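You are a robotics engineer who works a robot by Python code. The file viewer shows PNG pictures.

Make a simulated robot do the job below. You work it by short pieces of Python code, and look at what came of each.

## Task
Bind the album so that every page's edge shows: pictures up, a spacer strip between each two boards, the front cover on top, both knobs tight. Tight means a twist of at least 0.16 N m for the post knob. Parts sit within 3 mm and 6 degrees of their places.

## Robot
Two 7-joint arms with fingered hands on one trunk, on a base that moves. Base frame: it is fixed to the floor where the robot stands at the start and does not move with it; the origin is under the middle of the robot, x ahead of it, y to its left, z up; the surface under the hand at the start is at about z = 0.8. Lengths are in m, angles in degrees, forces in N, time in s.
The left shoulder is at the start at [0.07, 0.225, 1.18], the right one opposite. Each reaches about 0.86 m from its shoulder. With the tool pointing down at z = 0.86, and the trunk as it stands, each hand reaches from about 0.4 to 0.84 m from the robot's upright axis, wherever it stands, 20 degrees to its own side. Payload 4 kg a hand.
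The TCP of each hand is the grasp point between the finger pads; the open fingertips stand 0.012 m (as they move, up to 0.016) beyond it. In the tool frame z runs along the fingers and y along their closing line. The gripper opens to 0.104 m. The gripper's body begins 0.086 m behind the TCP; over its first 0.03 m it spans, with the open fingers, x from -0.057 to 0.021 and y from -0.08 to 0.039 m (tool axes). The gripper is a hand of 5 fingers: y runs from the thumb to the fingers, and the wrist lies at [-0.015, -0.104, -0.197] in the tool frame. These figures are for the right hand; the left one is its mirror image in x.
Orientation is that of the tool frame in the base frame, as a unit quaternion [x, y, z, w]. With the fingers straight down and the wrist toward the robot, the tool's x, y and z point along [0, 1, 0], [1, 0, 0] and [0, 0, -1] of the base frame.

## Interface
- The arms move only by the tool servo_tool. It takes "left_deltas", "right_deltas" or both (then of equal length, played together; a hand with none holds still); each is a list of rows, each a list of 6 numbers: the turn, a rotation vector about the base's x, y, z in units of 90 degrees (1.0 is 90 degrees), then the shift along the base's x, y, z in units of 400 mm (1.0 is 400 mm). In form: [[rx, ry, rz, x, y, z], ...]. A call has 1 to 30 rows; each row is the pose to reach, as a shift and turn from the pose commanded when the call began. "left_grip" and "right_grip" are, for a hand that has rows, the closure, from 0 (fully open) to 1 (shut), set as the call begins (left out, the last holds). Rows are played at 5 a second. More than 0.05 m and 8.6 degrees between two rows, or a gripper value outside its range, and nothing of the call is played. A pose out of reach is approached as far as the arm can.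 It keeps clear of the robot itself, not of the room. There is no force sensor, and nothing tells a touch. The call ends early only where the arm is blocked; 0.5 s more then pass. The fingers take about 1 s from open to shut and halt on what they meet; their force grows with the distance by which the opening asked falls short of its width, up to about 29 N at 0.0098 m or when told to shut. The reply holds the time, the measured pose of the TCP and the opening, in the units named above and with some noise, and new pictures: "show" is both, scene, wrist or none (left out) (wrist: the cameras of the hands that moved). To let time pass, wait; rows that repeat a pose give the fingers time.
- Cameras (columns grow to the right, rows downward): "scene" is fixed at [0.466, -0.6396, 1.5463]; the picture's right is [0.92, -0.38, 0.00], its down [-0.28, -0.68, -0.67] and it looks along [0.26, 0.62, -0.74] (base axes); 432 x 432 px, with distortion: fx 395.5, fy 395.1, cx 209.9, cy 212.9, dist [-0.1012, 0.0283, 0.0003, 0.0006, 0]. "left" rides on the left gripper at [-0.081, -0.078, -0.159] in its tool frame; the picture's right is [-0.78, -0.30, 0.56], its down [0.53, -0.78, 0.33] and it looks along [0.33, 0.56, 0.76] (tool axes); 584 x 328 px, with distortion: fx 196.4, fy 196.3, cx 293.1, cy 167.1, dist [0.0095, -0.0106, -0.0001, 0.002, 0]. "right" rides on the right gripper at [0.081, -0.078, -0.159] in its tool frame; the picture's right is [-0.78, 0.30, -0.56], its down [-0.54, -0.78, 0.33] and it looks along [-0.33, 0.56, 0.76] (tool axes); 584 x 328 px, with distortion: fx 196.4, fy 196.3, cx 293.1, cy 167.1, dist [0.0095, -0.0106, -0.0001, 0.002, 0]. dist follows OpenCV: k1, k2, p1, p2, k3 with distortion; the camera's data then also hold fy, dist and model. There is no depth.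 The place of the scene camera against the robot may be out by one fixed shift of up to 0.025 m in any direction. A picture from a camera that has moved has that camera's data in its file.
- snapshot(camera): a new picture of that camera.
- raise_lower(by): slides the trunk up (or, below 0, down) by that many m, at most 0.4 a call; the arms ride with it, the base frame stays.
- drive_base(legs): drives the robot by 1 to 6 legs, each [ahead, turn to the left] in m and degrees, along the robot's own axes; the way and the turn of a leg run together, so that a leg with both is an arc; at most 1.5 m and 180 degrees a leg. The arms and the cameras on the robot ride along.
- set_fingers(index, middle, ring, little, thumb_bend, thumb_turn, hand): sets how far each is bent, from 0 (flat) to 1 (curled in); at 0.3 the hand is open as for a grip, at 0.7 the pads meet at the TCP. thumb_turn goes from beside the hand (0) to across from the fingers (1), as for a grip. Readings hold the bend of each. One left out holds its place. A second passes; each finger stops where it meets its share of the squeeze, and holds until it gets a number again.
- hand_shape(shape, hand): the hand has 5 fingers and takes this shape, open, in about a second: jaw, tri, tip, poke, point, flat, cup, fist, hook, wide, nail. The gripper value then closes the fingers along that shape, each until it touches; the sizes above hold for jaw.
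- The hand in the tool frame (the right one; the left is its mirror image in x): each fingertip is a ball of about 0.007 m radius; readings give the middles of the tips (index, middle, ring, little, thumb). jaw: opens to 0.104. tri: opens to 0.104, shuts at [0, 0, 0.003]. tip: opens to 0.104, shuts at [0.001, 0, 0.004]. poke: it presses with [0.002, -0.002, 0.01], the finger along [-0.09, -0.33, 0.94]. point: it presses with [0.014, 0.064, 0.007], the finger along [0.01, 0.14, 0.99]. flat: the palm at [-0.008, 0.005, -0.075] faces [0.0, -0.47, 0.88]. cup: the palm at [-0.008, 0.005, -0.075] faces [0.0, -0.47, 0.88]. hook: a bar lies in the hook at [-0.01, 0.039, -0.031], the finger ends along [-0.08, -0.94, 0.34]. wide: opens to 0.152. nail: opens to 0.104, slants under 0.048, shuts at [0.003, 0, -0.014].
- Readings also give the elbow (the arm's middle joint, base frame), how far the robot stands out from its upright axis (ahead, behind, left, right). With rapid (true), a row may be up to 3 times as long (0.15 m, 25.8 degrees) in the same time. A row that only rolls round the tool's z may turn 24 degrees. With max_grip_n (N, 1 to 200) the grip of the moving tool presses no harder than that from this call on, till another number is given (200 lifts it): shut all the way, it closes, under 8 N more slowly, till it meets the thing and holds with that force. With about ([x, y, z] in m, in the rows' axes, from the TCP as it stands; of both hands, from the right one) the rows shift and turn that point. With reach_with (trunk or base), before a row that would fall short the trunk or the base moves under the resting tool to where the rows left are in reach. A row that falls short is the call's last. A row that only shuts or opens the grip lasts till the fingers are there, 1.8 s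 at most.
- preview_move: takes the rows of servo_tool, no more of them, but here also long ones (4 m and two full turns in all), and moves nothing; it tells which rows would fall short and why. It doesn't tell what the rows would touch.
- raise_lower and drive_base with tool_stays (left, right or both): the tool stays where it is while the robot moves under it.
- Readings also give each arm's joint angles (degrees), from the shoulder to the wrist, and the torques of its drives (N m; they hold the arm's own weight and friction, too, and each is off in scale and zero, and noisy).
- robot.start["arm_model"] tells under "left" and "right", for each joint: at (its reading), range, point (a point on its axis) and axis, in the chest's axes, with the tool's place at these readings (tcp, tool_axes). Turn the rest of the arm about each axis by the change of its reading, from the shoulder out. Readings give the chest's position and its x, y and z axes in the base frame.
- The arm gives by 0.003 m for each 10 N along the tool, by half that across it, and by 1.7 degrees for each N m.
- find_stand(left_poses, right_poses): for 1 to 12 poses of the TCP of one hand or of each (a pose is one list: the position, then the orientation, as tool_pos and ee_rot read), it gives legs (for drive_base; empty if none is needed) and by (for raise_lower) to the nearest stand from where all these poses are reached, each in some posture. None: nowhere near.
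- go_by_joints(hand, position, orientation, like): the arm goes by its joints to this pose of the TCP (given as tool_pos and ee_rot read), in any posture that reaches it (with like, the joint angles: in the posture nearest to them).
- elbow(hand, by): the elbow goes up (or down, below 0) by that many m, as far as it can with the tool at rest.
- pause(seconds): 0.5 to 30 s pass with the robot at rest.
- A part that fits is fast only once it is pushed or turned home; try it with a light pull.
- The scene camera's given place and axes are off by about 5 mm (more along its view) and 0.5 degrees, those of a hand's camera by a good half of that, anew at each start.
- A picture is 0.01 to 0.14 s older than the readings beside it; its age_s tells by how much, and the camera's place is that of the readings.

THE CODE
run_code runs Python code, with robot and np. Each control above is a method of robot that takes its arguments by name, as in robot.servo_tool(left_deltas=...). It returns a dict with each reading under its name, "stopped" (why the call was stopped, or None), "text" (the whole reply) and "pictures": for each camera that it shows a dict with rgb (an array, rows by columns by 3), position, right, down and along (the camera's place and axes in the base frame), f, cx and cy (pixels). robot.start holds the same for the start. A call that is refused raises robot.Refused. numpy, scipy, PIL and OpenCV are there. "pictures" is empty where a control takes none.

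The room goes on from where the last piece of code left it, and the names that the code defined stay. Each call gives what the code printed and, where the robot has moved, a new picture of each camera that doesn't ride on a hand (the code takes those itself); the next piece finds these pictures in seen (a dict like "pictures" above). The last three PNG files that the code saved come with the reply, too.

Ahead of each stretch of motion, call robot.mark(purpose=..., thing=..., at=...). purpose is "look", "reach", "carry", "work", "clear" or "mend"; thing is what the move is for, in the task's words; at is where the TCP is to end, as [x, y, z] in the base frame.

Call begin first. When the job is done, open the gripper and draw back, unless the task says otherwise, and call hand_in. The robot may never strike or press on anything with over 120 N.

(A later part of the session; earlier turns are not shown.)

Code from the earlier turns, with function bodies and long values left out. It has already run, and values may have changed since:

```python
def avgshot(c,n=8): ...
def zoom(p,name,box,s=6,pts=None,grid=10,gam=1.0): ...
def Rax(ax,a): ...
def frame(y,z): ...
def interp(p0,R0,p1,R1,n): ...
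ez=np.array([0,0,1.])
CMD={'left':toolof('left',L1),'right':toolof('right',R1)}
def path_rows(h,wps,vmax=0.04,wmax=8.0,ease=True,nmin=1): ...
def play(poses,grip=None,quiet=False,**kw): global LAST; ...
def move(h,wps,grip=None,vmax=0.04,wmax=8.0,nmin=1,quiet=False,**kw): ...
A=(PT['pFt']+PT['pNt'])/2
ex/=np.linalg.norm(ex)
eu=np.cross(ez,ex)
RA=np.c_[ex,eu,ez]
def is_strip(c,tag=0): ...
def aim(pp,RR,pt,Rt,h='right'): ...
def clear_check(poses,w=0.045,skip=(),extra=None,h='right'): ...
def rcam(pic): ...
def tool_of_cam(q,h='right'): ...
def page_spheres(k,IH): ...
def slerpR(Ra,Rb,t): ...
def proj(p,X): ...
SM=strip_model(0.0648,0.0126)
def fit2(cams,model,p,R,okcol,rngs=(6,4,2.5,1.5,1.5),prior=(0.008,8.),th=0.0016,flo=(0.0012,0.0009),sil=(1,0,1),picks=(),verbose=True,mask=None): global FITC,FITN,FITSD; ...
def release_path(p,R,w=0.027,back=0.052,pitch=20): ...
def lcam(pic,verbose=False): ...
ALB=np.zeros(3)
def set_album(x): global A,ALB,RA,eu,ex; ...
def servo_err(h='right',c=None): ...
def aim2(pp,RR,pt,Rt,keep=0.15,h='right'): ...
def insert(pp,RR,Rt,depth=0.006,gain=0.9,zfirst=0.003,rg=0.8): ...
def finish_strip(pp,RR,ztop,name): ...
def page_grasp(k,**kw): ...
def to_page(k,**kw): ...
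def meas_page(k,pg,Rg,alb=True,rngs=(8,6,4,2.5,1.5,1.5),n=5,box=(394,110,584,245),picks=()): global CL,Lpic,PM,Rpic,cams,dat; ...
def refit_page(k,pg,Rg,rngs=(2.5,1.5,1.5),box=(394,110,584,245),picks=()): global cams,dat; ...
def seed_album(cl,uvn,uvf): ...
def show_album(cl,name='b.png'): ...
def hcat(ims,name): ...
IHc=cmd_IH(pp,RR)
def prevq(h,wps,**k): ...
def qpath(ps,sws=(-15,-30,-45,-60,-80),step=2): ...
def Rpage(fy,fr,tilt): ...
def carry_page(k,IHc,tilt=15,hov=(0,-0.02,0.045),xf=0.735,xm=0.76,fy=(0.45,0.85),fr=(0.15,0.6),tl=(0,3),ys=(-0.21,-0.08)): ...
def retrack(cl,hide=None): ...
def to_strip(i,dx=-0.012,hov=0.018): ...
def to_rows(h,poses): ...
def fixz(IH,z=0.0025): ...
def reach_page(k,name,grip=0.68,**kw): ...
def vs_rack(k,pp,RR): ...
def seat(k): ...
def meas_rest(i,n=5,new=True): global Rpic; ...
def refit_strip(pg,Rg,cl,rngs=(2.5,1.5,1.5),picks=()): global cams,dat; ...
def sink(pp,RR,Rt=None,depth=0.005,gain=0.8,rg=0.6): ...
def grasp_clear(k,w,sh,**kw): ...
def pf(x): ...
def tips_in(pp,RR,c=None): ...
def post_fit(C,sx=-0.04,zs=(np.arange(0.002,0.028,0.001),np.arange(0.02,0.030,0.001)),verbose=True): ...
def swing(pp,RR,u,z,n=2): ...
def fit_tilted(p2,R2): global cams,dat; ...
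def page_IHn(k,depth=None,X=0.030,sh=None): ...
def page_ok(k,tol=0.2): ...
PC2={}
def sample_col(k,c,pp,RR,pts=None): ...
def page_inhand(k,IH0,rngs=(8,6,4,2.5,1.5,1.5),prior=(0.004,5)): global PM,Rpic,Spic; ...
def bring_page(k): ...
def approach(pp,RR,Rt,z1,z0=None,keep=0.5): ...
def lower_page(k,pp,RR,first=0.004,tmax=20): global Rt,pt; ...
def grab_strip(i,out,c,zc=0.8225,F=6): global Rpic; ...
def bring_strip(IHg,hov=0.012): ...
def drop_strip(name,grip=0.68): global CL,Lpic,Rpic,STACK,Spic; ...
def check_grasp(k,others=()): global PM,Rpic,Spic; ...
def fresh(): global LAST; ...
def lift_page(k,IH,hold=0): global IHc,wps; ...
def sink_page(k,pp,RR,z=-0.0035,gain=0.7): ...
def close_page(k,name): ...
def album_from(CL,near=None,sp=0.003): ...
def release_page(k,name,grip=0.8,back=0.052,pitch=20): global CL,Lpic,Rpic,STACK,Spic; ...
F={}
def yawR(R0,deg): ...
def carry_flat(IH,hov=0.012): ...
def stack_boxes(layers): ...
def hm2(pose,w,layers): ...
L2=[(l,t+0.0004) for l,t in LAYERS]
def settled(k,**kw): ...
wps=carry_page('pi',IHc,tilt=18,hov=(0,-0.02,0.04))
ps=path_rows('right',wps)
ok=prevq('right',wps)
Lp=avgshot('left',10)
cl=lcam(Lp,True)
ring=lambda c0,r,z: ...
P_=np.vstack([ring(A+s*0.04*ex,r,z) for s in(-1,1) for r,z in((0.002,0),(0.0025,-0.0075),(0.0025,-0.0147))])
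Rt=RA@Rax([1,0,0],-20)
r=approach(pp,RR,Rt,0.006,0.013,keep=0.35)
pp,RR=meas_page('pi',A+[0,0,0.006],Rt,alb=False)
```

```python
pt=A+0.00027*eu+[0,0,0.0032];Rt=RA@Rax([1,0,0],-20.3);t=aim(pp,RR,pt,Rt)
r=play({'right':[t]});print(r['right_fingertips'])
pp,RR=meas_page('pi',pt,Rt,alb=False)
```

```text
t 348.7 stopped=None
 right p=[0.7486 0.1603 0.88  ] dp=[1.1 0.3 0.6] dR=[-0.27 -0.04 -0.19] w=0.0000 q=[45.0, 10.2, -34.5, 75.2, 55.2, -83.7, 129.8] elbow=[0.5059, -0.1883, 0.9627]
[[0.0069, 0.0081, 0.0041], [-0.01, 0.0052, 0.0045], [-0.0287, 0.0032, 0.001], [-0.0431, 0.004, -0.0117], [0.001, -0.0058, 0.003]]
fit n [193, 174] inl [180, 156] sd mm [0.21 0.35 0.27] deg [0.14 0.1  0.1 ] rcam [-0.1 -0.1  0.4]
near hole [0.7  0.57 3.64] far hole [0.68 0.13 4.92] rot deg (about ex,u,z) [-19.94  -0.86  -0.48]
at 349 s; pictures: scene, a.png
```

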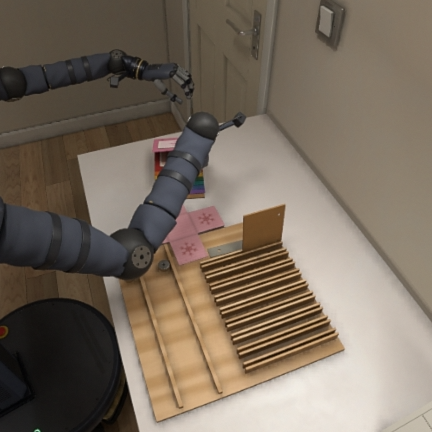

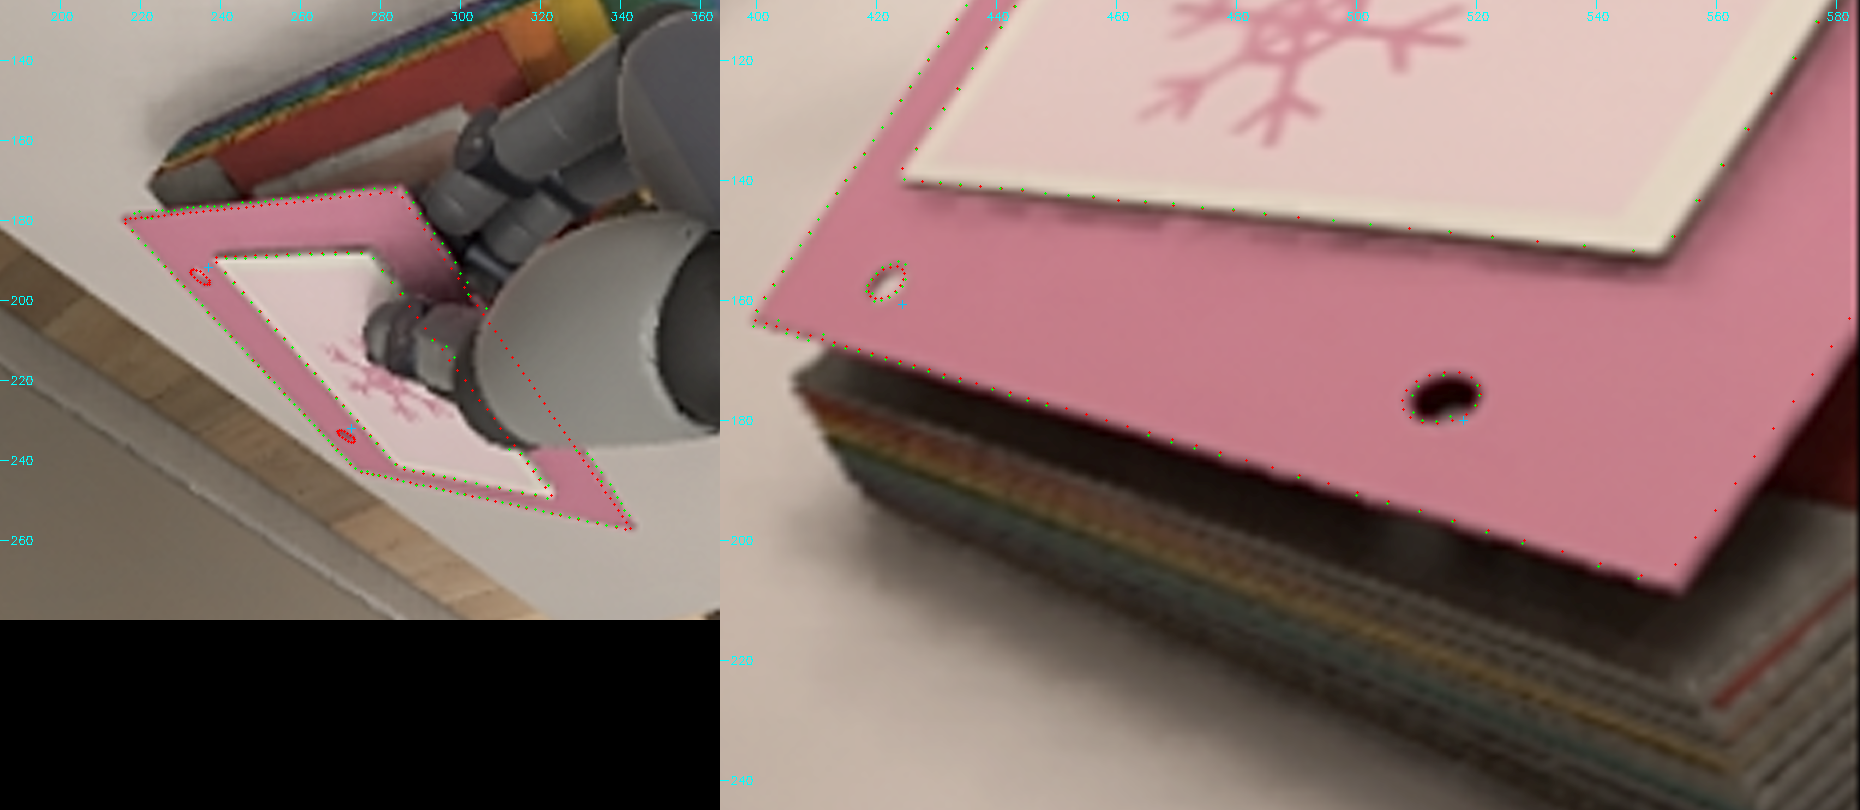

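```python
pt=A+0.0003*eu-0.0001*ex+[0,0,-0.005];Rt=slerpR(RR,RA@Rax([1,0,0],-20.5),0.8);t=aim(pp,RR,pt,Rt);p,R=CMD['right'];a=(np.r_[t[0][:2],p[2]-0.001],t[1])
r=play({'right':[a]+interp(*a,*t,3)});print(r['right_fingertips'])
pp,RR=meas_page('pi',pt,Rt,alb=False)
```

```text
t 350.0 stopped=None
 right p=[0.7492 0.1612 0.8704] dp=[1.7 0.9 0.1] dR=[-0.21 -0.11  0.25] w=0.0000 q=[44.9, 9.8, -34.6, 73.4, 55.5, -83.3, 128.5] elbow=[0.5066, -0.1842, 0.9585]
[[0.0069, 0.0081, 0.0041], [-0.01, 0.0052, 0.0045], [-0.0287, 0.0032, 0.001], [-0.0431, 0.004, -0.0117], [0.001, -0.0058, 0.003]]
fit n [194, 174] inl [186, 150] sd mm [0.21 0.33 0.29] deg [0.14 0.11 0.1 ] rcam [-0.3  0.2  1. ]
near hole [-0.28  0.26 -4.98] far hole [-0.28  0.13 -4.73] rot deg (about ex,u,z) [-19.57  -0.16  -0.12]
at 350 s; pictures: scene, a.png
```

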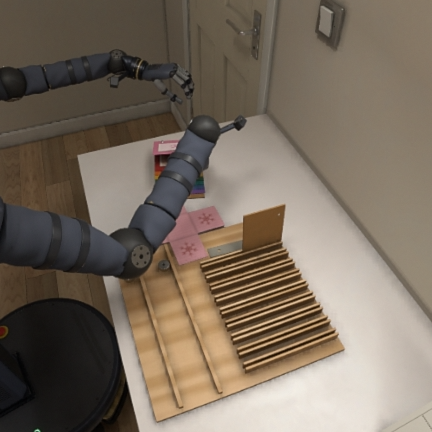

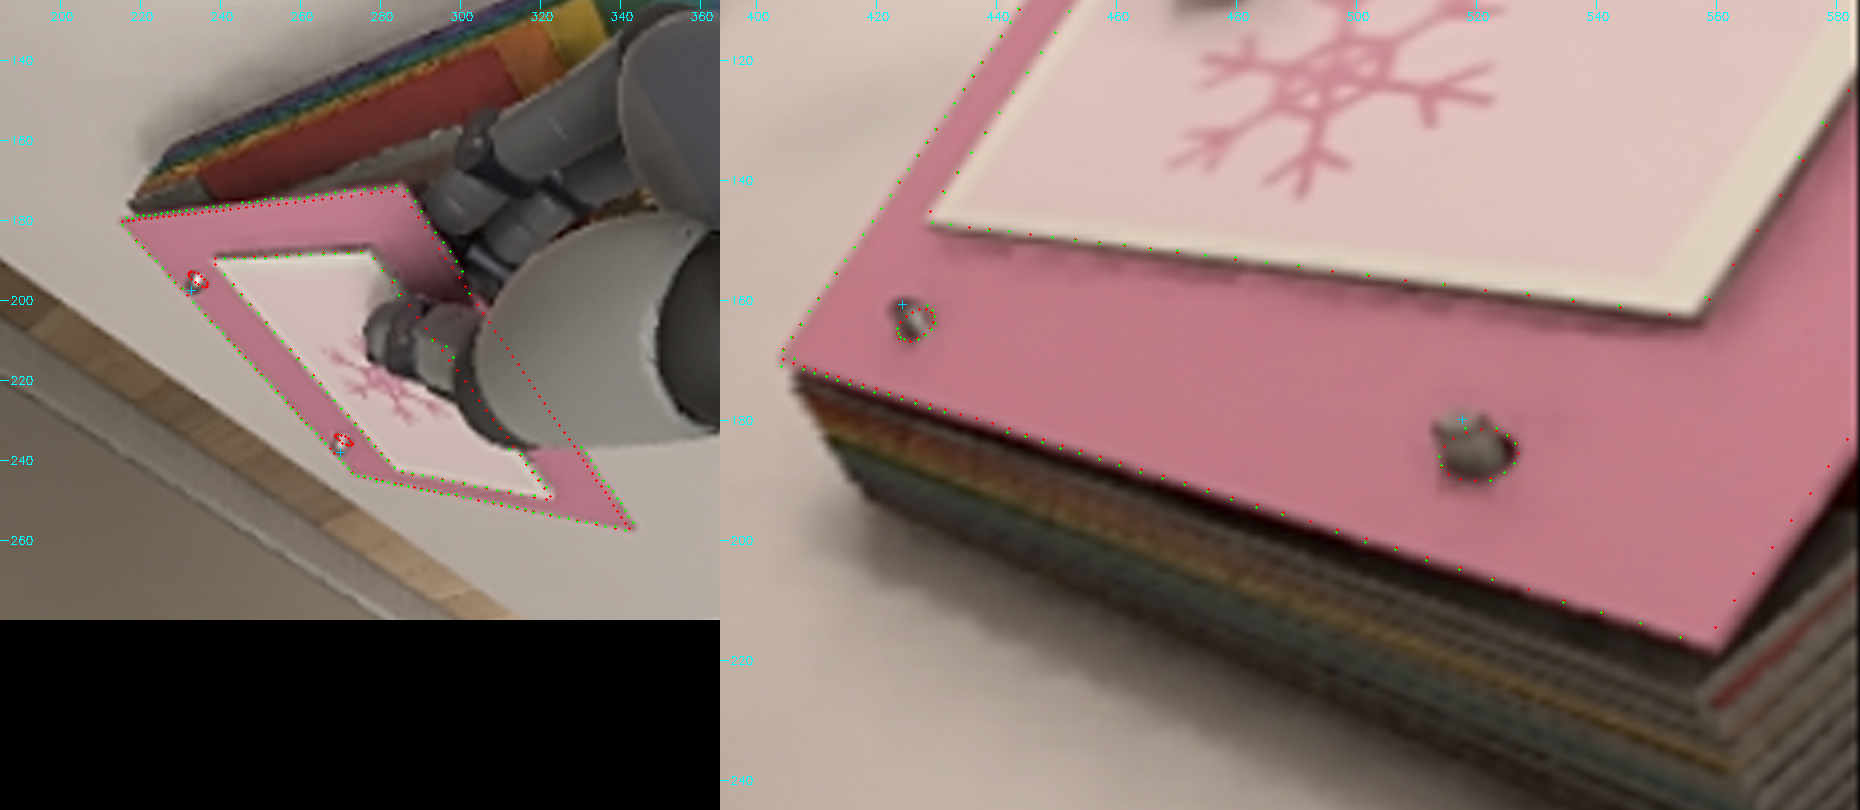

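```python
pt=A+0.0005*eu-0.0001*ex+[0,0,-0.0072];Rt=RA@Rax([1,0,0],-21);t=aim(pp,RR,pt,Rt);e=servo_err('right');print(hm2((t[0]+e,t[1]),0.003,L2),hm2((t[0]+e,t[1]),0.016,L2))
r=play({'right':[t]});print(r['right_fingertips'])
pp,RR=meas_page('pi',pt,Rt,alb=False)
rp=release_path(*CMD['right'],w=0.017,back=0.046);print([hm2(x,0.017,L2) for x in path_rows('right',rp,vmax=0.01,wmax=4)],[np.round(x[0],4) for x in rp])
```

```text
(np.float64(4.6), 'b7', 6) (np.float64(2.4), 'b7', 2)
t 350.5 stopped=None
 right p=[0.7481 0.1614 0.8697] dp=[-0.   0.2  0. ] dR=[ 0.04 -0.23  0.2 ] w=0.0000 q=[45.6, 9.5, -35.0, 72.7, 55.2, -84.1, 129.0] elbow=[0.5086, -0.1848, 0.9656]
[[0.0069, 0.0081, 0.0041], [-0.01, 0.0052, 0.0045], [-0.0287, 0.0032, 0.001], [-0.0431, 0.004, -0.0117], [0.001, -0.0058, 0.003]]
fit n [189, 190] inl [173, 171] sd mm [0.2  0.32 0.29] deg [0.14 0.11 0.09] rcam [-0.6 -0.3  0.7]
near hole [ 0.19  0.3  -7.64] far hole [ 0.19  0.14 -7.07] rot deg (about ex,u,z) [-21.28  -0.38  -0.19]
[(np.float64(4.0), 'b7', 2), (np.float64(6.2), 'b7', 5), (np.float64(6.1), 'b7', 1), (np.float64(7.0), 'b7', 1), (np.float64(8.3), 'b6', 1), (np.float64(6.2), 'b7', 0), (np.float64(6.6), 'b6', 0), (np.float64(5.9), 'b6', 0)] [array([0.7461, 0.1546, 0.869 ]), array([0.7428, 0.1436, 0.865 ]), array([0.7387, 0.1304, 0.859 ]), array([0.7347, 0.1172, 0.854 ])]
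at 351 s; pictures: scene, a.png
```

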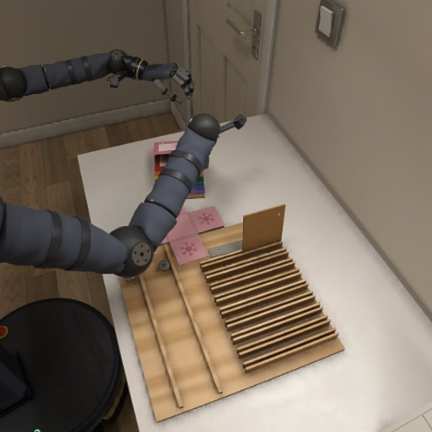

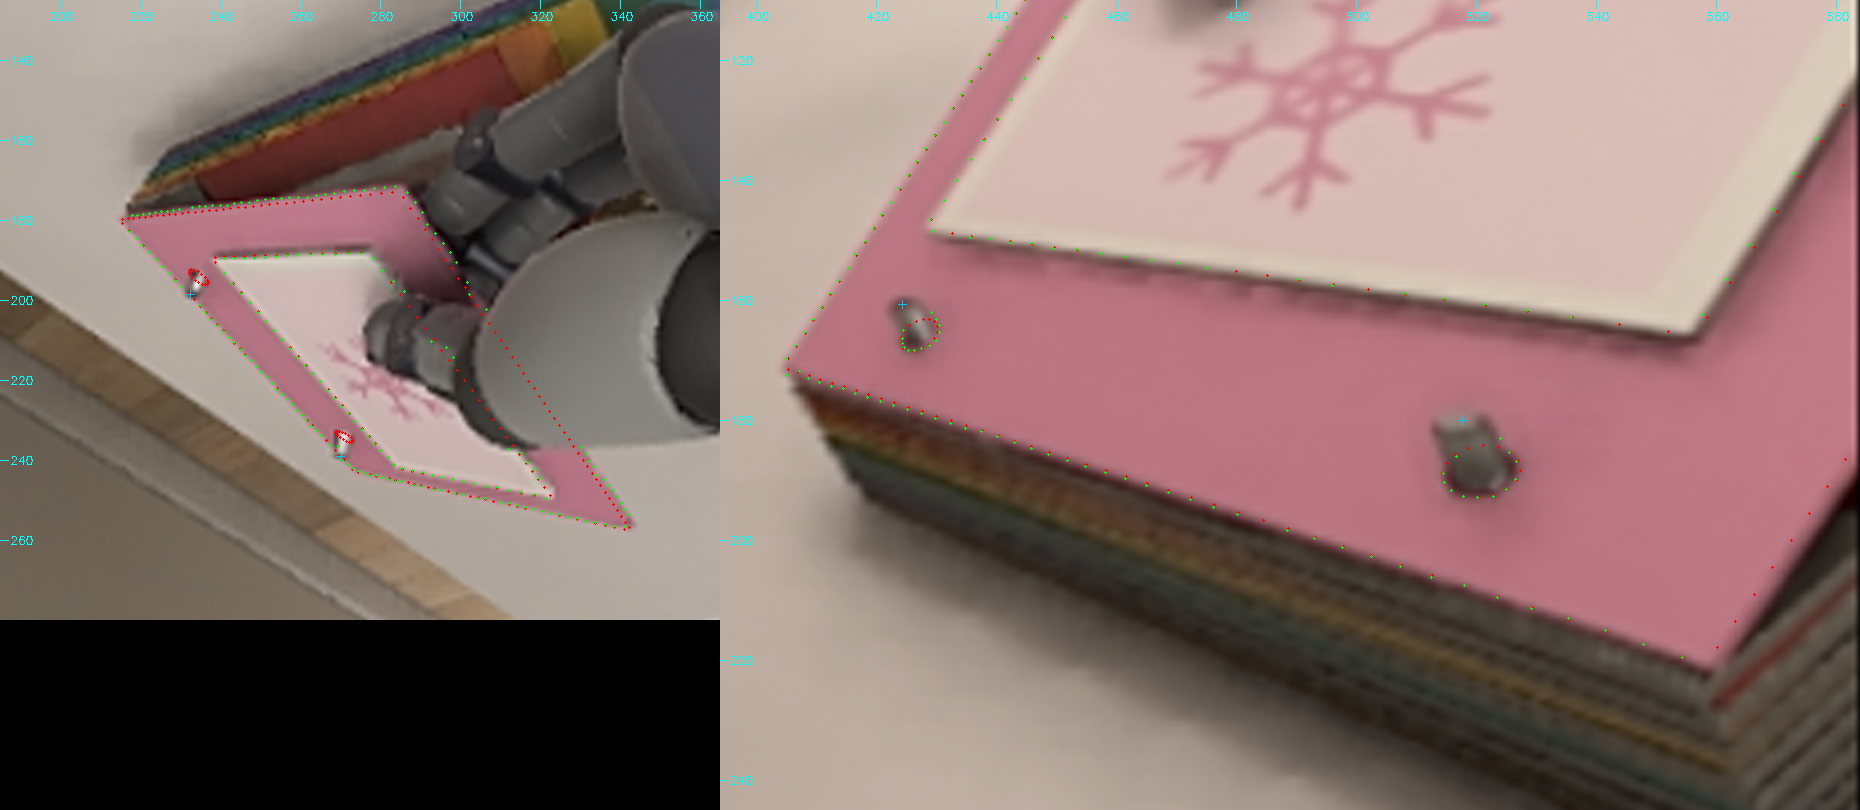

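```python
release_page('pi','pink page',grip=0.835,back=0.046); seat('pi')
```

```text
8 (0.0021977282299238815, 'layer7', 2, 0) (True, 4, 'every row is in reach') [array([0.7461, 0.1546, 0.869 ]), array([0.7428, 0.1436, 0.865 ]), array([0.7387, 0.1304, 0.859 ]), array([0.7347, 0.1172, 0.854 ])]
t 353.7 stopped=None
 right p=[0.7347 0.1181 0.855 ] dp=[-0.   0.9  1. ] dR=[ 0.33 -0.07 -0.21] w=0.0166 q=[54.6, 13.1, -48.3, 70.3, 58.7, -95.9, 138.6] elbow=[0.5397, -0.1938, 1.0062]
album mm [12.75 -1.24] deg -3.11 sd [0.26 0.21] {'p0-1': (-0.02, 9), 'p0+1': (-0.06, 9), 'p1-1': (-0.11, 4), 'p1+1': (-0.14, 9), 't1': (-0.7, 7), 'edge': (-0.01, 46)}
fit n [209, 186] inl [206, 177] sd mm [0.2  0.32 0.32] deg [0.13 0.1  0.09] rcam [-0.6  1.1 -0.6]
near hole [ -0.66   0.17 -13.52] far hole [ -0.66   0.85 -13.44] rot deg (about ex,u,z) [-0.17 -0.06  0.49]
top 0.8341 STACK 0.8346
at 354 s; pictures: scene, a.png
```

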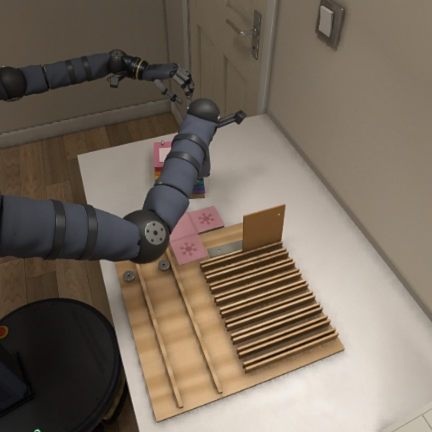

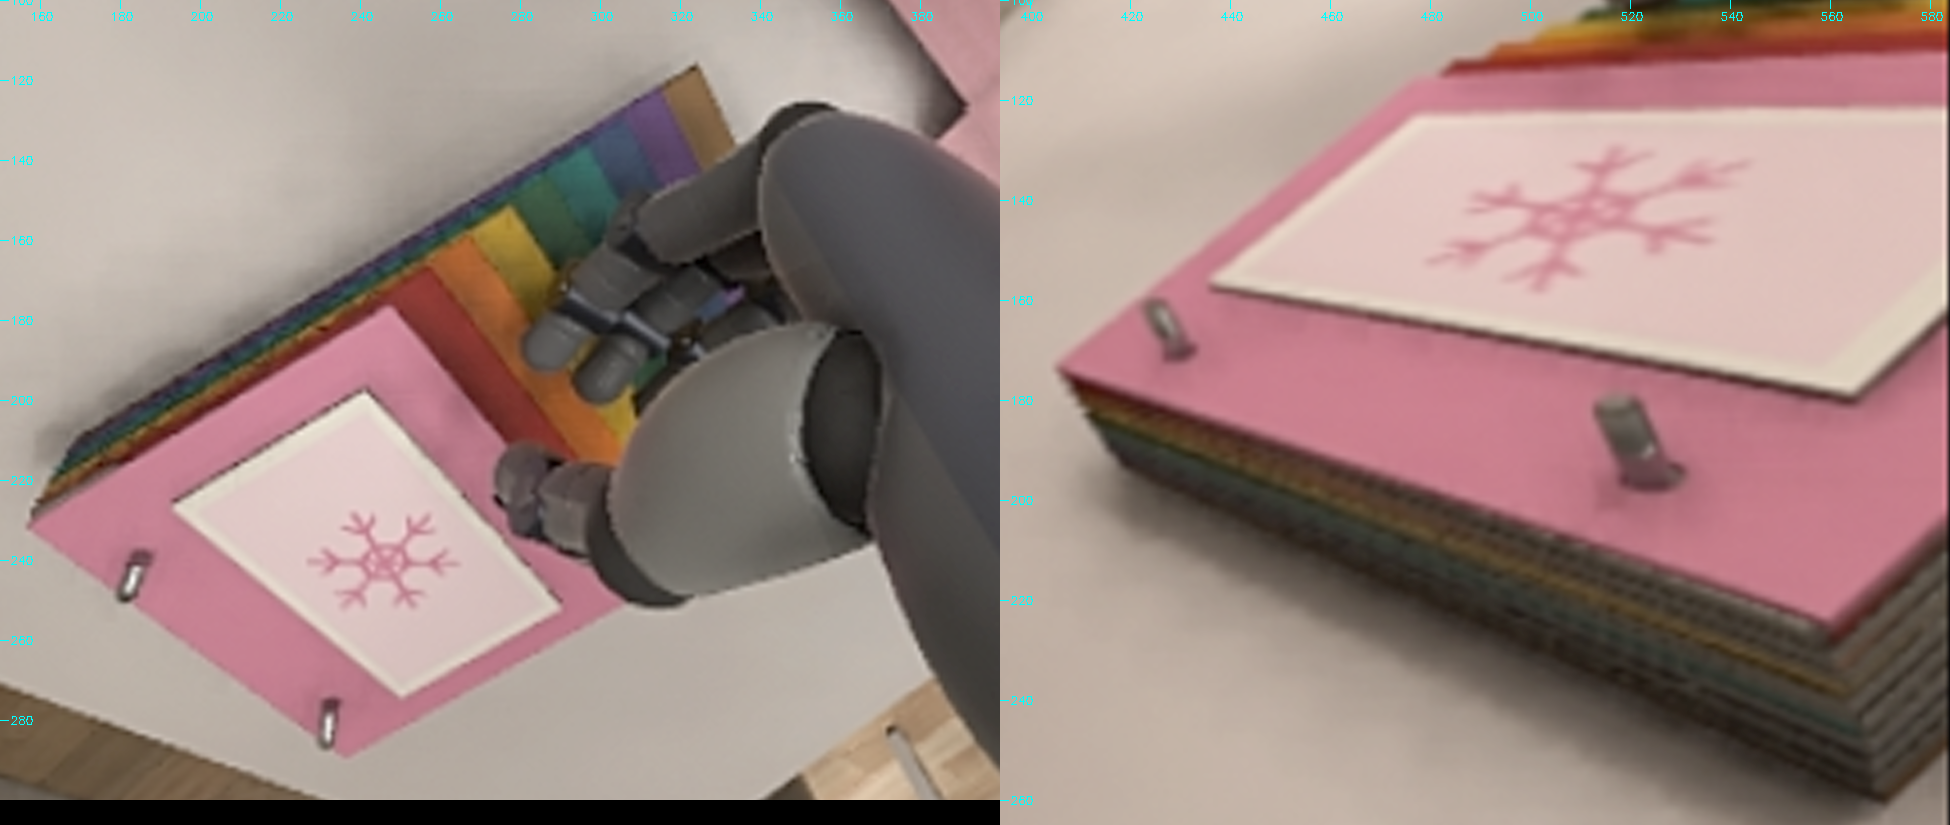

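```python
Rd=Rax([1,0,0],12)@frame([0.15,-1,0],-ez);print(Rd.round(2))
tipg=np.array([0.008,0.09,0.0])
hole=np.array([0.7896,-0.1500,0.816]);dst=hole+[0.026,0.041,0]
p,R=CMD['right']
wh=[(p+[0.003,-0.02,0.03],slerpR(R,Rd,0.2)),(np.array([0.76,0.0,0.89]),slerpR(R,Rd,0.8)),(hole+[0,0.02,0.035]-Rd@tipg,Rd)]
print(wh[-1][0],prevq('right',wh+[(hole-Rd@tipg,Rd),(dst-Rd@tipg,Rd)]))
qpath([wh[-1],(hole-Rd@tipg,Rd),(dst-Rd@tipg,Rd)],step=1)
```

```text
[[ 0.99  0.15  0.  ]
 [ 0.15 -0.97  0.21]
 [ 0.03 -0.21 -0.98]]
[ 0.7683 -0.0441  0.8693] (True, 9, 'every row is in reach')
1 -80: [74, 25, -81, 76, 59, -107, 141]
2 -60: [58, 23, -60, 76, 38, -113, 131] | -80: [70, 27, -81, 76, 56, -104, 140]
3 -15: [48, -2, -21, 62, -11, -115, 105] | -30: [51, 5, -34, 62, 6, -115, 114] | -45: [56, 11, -48, 62, 22, -113, 122] | -60: [63, 15, -63, 62, 37, -109, 129] | -80: [73, 18, -83, 62, 56, -101, 137]
3 -15: [48, -2, -21, 62, -11, -115, 105] | -30: [51, 5, -34, 62, 6, -115, 114] | -45: [56, 11, -48, 62, 22, -113, 122] | -60: [63, 15, -63, 62, 37, -109, 129] | -80: [73, 18, -83, 62, 56, -101, 137]
at 354 s; pictures: scene
```

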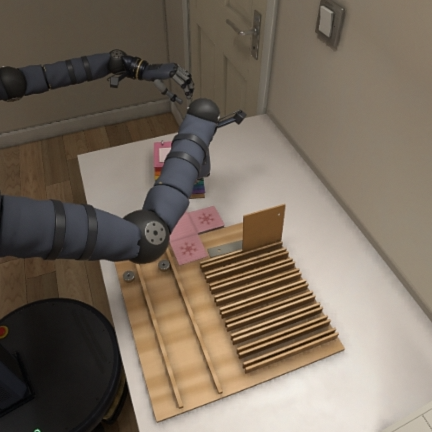

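```python
robot.mark(purpose='reach',thing='spacer strip 9',at=(hole-Rd@tipg).tolist())
r=move('right',wh)
r=robot.set_fingers(index=0.14,middle=0.9,ring=0.9,little=0.9,thumb_bend=0.4,hand='right');LAST=r;print(r['right_fingertips'],r['right_bend'],r['right_tool_pos'])
Rp=avgshot('right',6);c=rcam(Rp);tp,tR=tool_of_cam(c);tips=tp+np.array(r['right_fingertips'])@tR.T;print(tips.round(4))
pp,RR,d=fit2([c],SM,F['f2'][0],F['f2'][1],is_strip,rngs=(4,2.5,1.5,1.5),prior=(0.003,1.0),th=0.002,flo=(1e-5,1e-6));print(pp.round(4))
zoom(Rp,'a.png',(200,70,400,270),8,pts=proj(c,np.vstack([F['f2'][0]+SM[0]@F['f2'][1].T,tips])),gam=.7,grid=10)
```

```text
t 355.6 stopped=None
 right p=[ 0.7687 -0.045   0.8693] dp=[ 0.4 -0.9  0. ] dR=[0.08 0.07 0.24] w=0.0166 q=[73.1, 24.9, -79.6, 75.8, 57.4, -107.9, 140.6] elbow=[0.5752, -0.2502, 1.0924]
[[0.0069, 0.0511, 0.0043], [-0.01, -0.0139, -0.0167], [-0.0248, -0.0128, -0.0171], [-0.0357, -0.0092, -0.0227], [-0.0039, -0.0462, 0.0019]] [0.36, 0.81, 0.79, 0.79, 0.44, 1.0] [0.7673, -0.0435, 0.8688]
[[ 0.7819 -0.0918  0.8546]
 [ 0.7555 -0.0359  0.8881]
 [ 0.7411 -0.0392  0.8879]
 [ 0.7308 -0.0454  0.8923]
 [ 0.7566  0.0001  0.8767]]
fit n [66] inl [43] sd mm [0.4  1.39 2.01] deg [0.95 0.83 0.65] rcam [-0.  0.  0.]
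[ 0.7493 -0.147   0.8102]
at 357 s; pictures: scene, a.png
```

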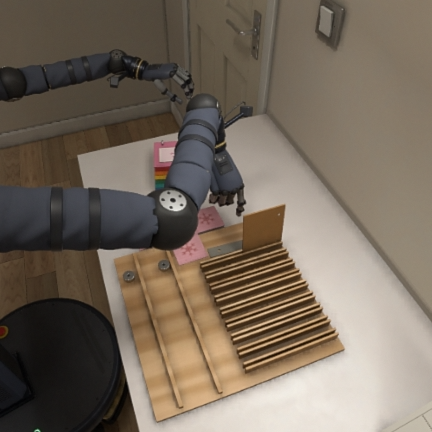

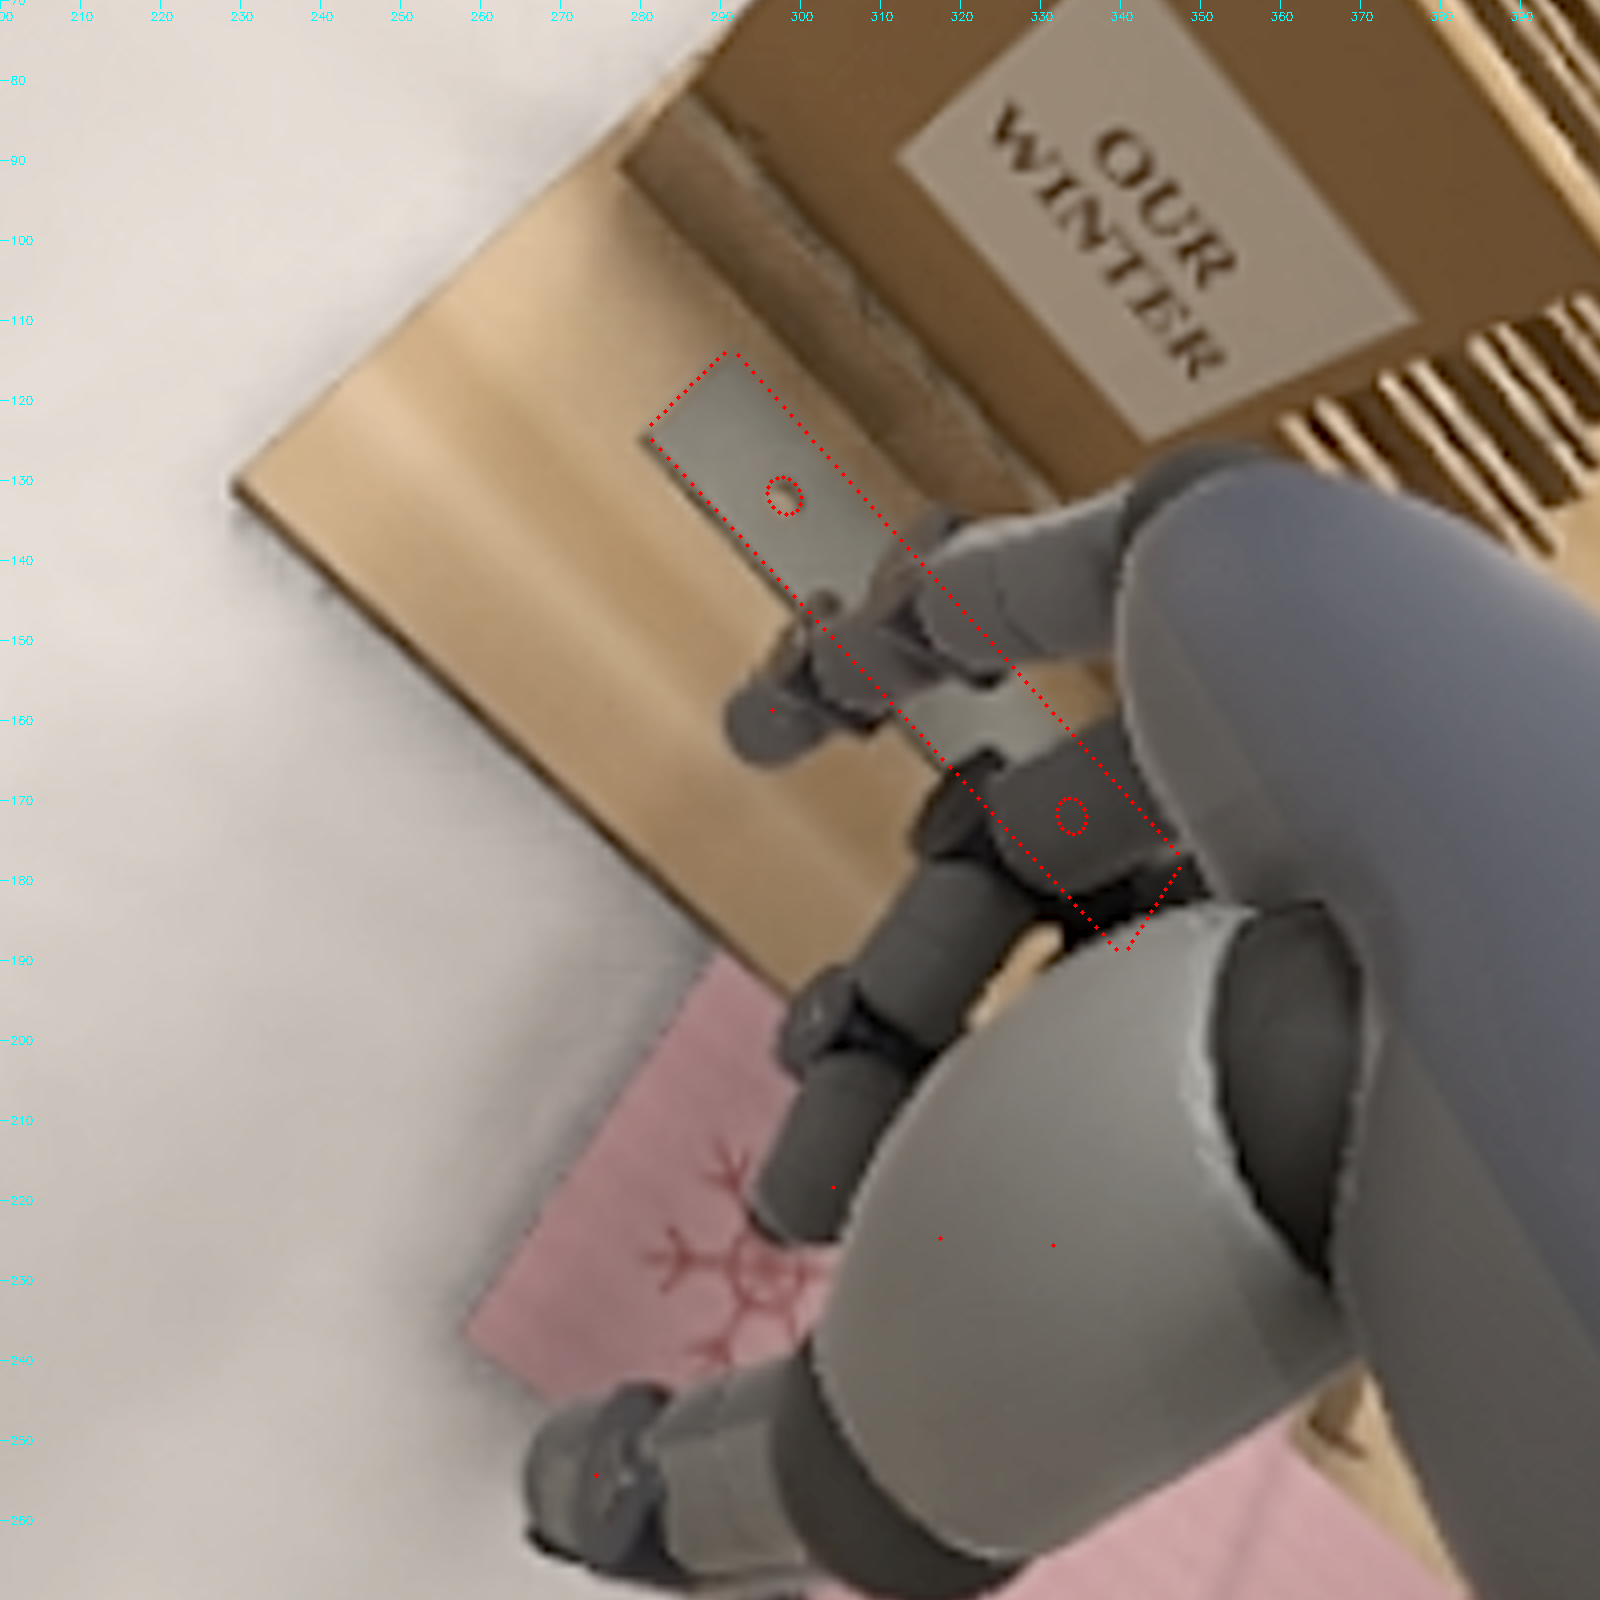

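```python
r=robot.snapshot(camera='right');print(r['text'][:1200])
```

```text
taken
at 357 s; pictures: none, as the robot has not moved
```

```python
print(r.keys())
Rp=avgshot('right',4);c=rcam(Rp)
zoom(Rp,'a.png',(200,70,400,270),6,pts=proj(c,np.vstack([F['f2'][0]+SM[0]@F['f2'][1].T,tips])),gam=.7,grid=10)
```

```text
dict_keys(['stopped', 'text', 'taken', 'pictures'])
at 357 s; pictures: a.png
```

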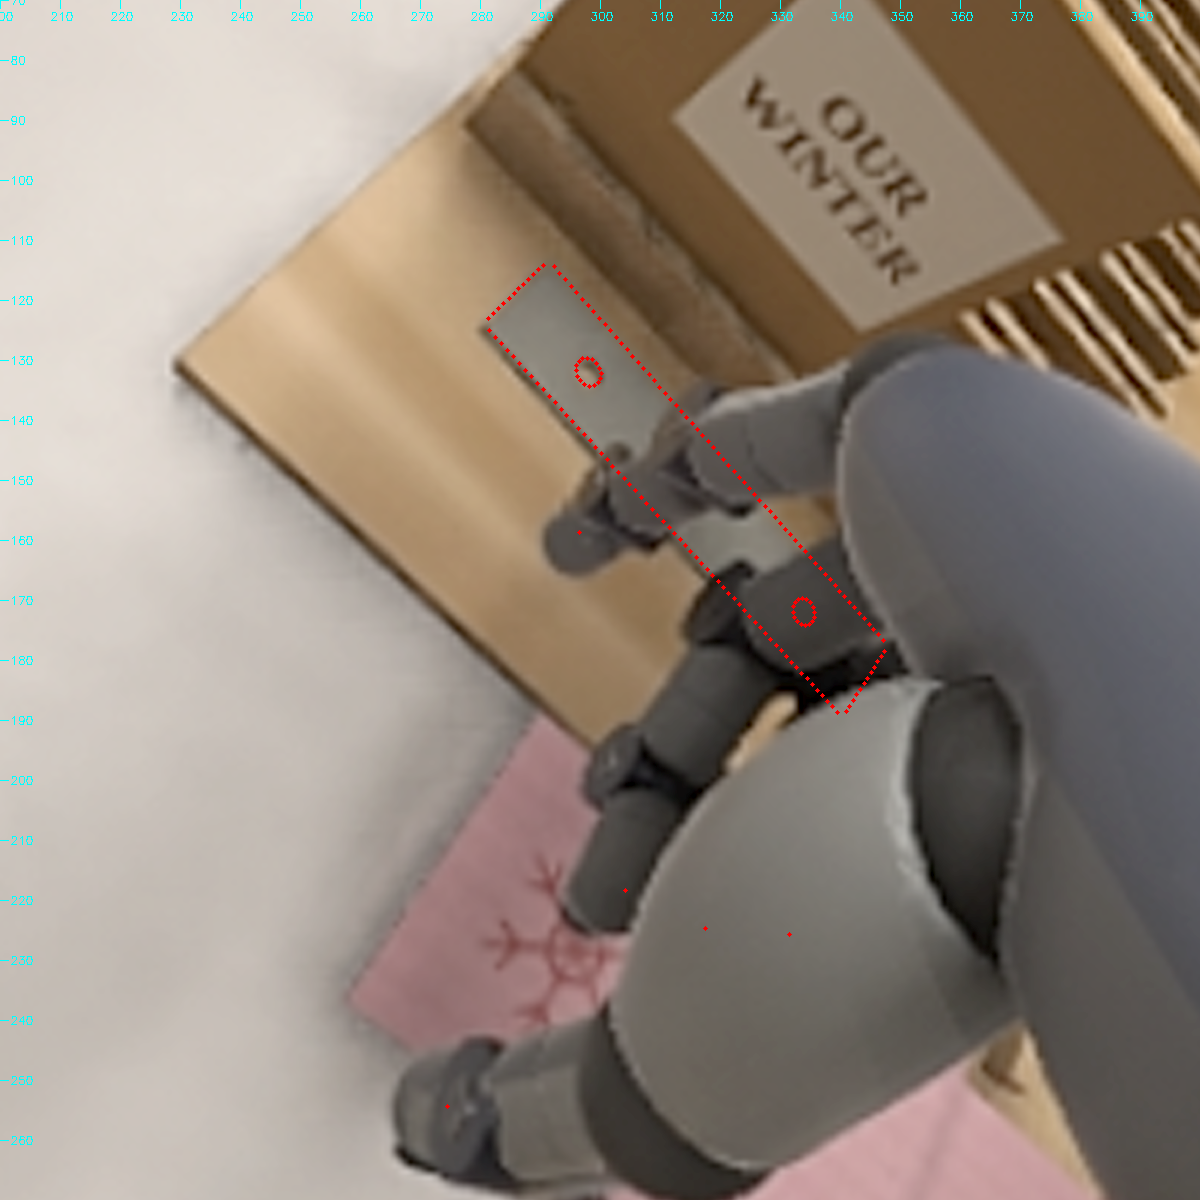

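```python
t=hole+[0,0.003,0.016]-Rd@tipg
r=move('right',[(t,Rd)],vmax=0.008);print(r['right_fingertips'],r['right_bend'])
Rp=avgshot('right',6);c=rcam(Rp);tp,tR=tool_of_cam(c);tips=tp+np.array(r['right_fingertips'])@tR.T;print(tips.round(4))
zoom(Rp,'a.png',(220,70,380,230),8,pts=proj(c,np.vstack([F['f2'][0]+SM[0]@F['f2'][1].T,tips])),gam=.7,grid=10)
```

```text
t 358.3 stopped=None
 right p=[ 0.7691 -0.0604  0.8502] dp=[ 0.8  0.7 -0.1] dR=[0.08 0.07 0.24] w=0.1126 q=[71.1, 27.0, -79.9, 76.7, 56.2, -105.9, 140.1] elbow=[0.5726, -0.2623, 1.0828]
[[0.0097, 0.0801, -0.0083], [-0.0105, -0.0151, -0.0342], [-0.023, -0.0192, -0.0366], [-0.0343, -0.0149, -0.0365], [-0.0055, -0.0463, 0.0024]] [0.15, 0.88, 0.87, 0.85, 0.45, 0.98]
[[ 0.7893 -0.1387  0.8415]
 [ 0.7549 -0.055   0.8858]
 [ 0.7419 -0.0534  0.8886]
 [ 0.7314 -0.0592  0.8873]
 [ 0.7549 -0.0165  0.8565]]
at 358 s; pictures: scene, a.png
```

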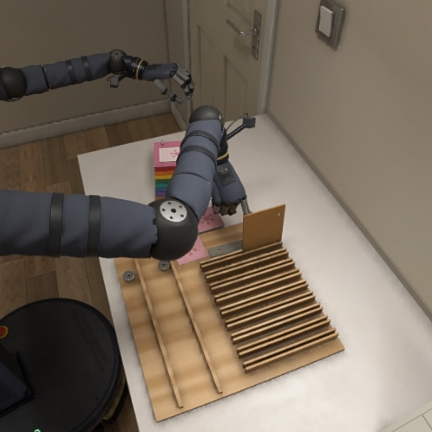

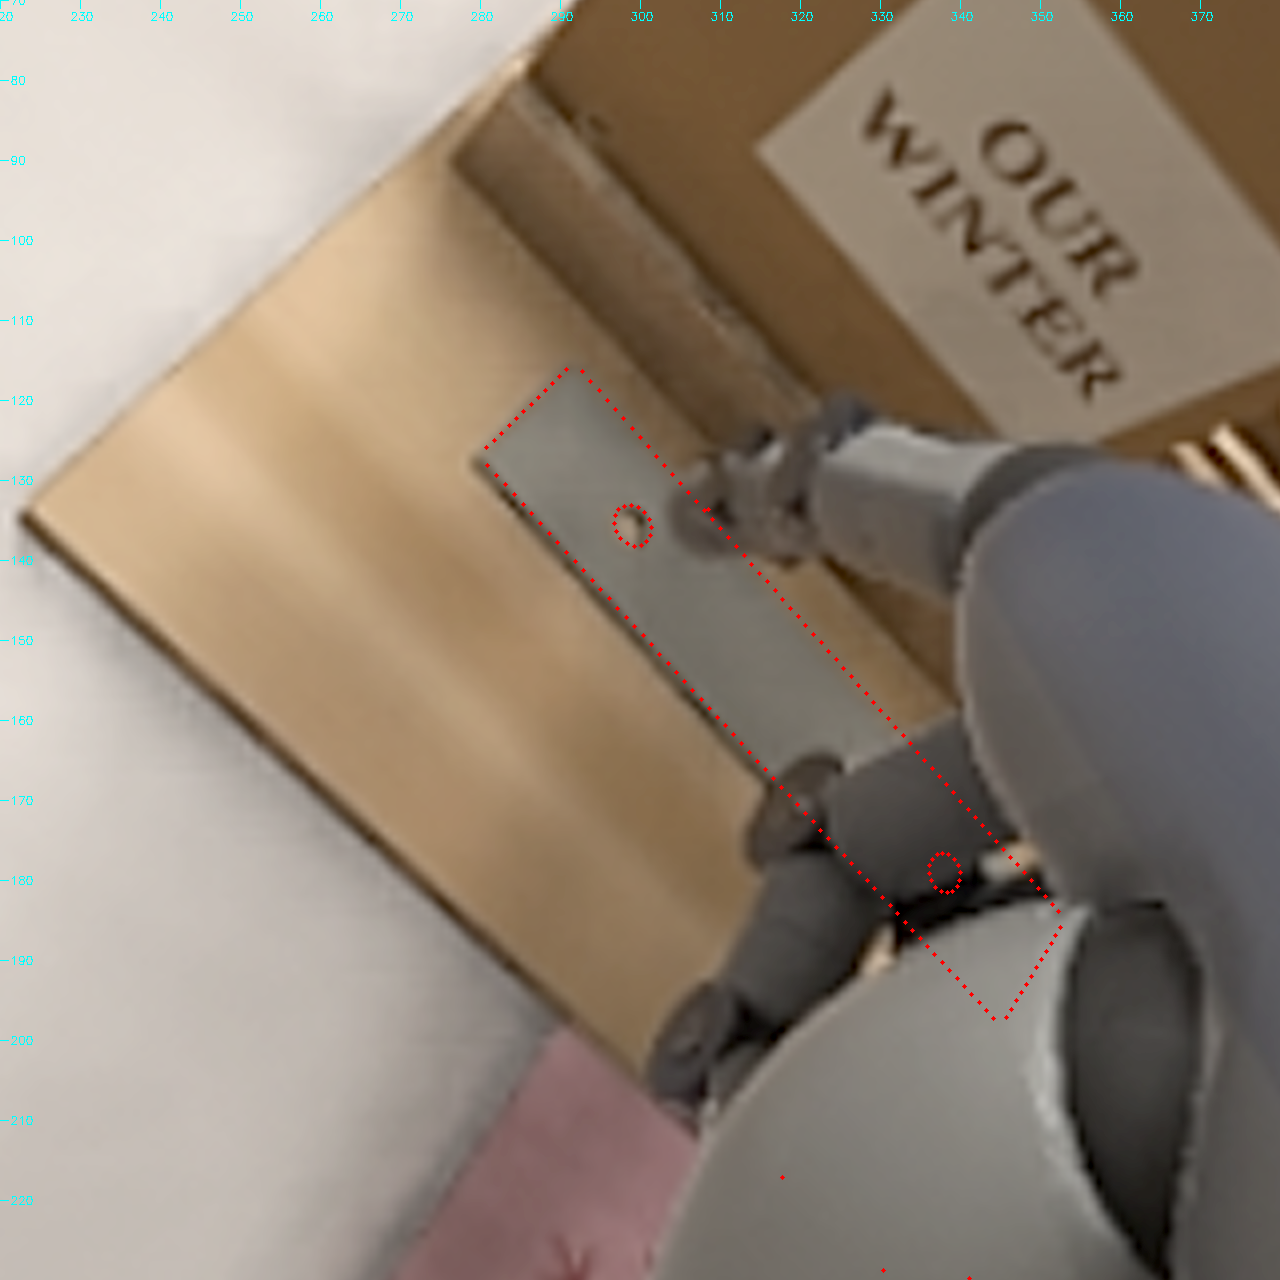

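```python
p,R=CMD['right'];d_=np.array([0.7894,-0.1503,0.8159])-tips[0];print(d_,r['right_joint torques'])
r=play({'right':[(p+d_*[0.6,0.6,0.3],R),(p+d_*[1,1,0.6],R),(p+d_*[1,1,0.85],R),(p+d_*[1,1,1],R),(p+d_-[0,0,0.002],R)]});print(r['right_fingertips'],r['right_bend'],r['right_joint torques'])
Rp=avgshot('right',6);c=rcam(Rp);tp,tR=tool_of_cam(c);tips=tp+np.array(r['right_fingertips'])@tR.T;print(tips.round(4))
zoom(Rp,'a.png',(260,90,360,190),12,pts=proj(c,np.vstack([F['f2'][0]+SM[0]@F['f2'][1].T,tips])),gam=.7,grid=10)
```

```text
[ 0.0001 -0.0116 -0.0256] [18.74, 0.01, 6.21, 1.5, -0.42, -0.48, 0.03]
t 359.8 stopped=None
 right p=[ 0.7694 -0.074   0.8221] dp=[ 0.9 -1.3 -0.5] dR=[-0.15  0.05  0.24] w=0.1140 q=[68.5, 27.8, -80.5, 75.6, 54.3, -102.8, 139.4] elbow=[0.5629, -0.267, 1.0726]
[[0.009, 0.0817, -0.0102], [-0.0095, -0.0138, -0.0395], [-0.0243, -0.0169, -0.0436], [-0.0331, -0.0166, -0.0492], [-0.0055, -0.0463, 0.0024]] [0.12, 0.9, 0.9, 0.9, 0.45, 0.98] [18.01, 1.33, 5.84, 1.3, -0.36, -0.3, 0.03]
[[ 0.7888 -0.1521  0.8156]
 [ 0.7561 -0.0685  0.8631]
 [ 0.741  -0.0686  0.8673]
 [ 0.7323 -0.0713  0.8725]
 [ 0.755  -0.0279  0.8288]]
at 360 s; pictures: scene, a.png
```

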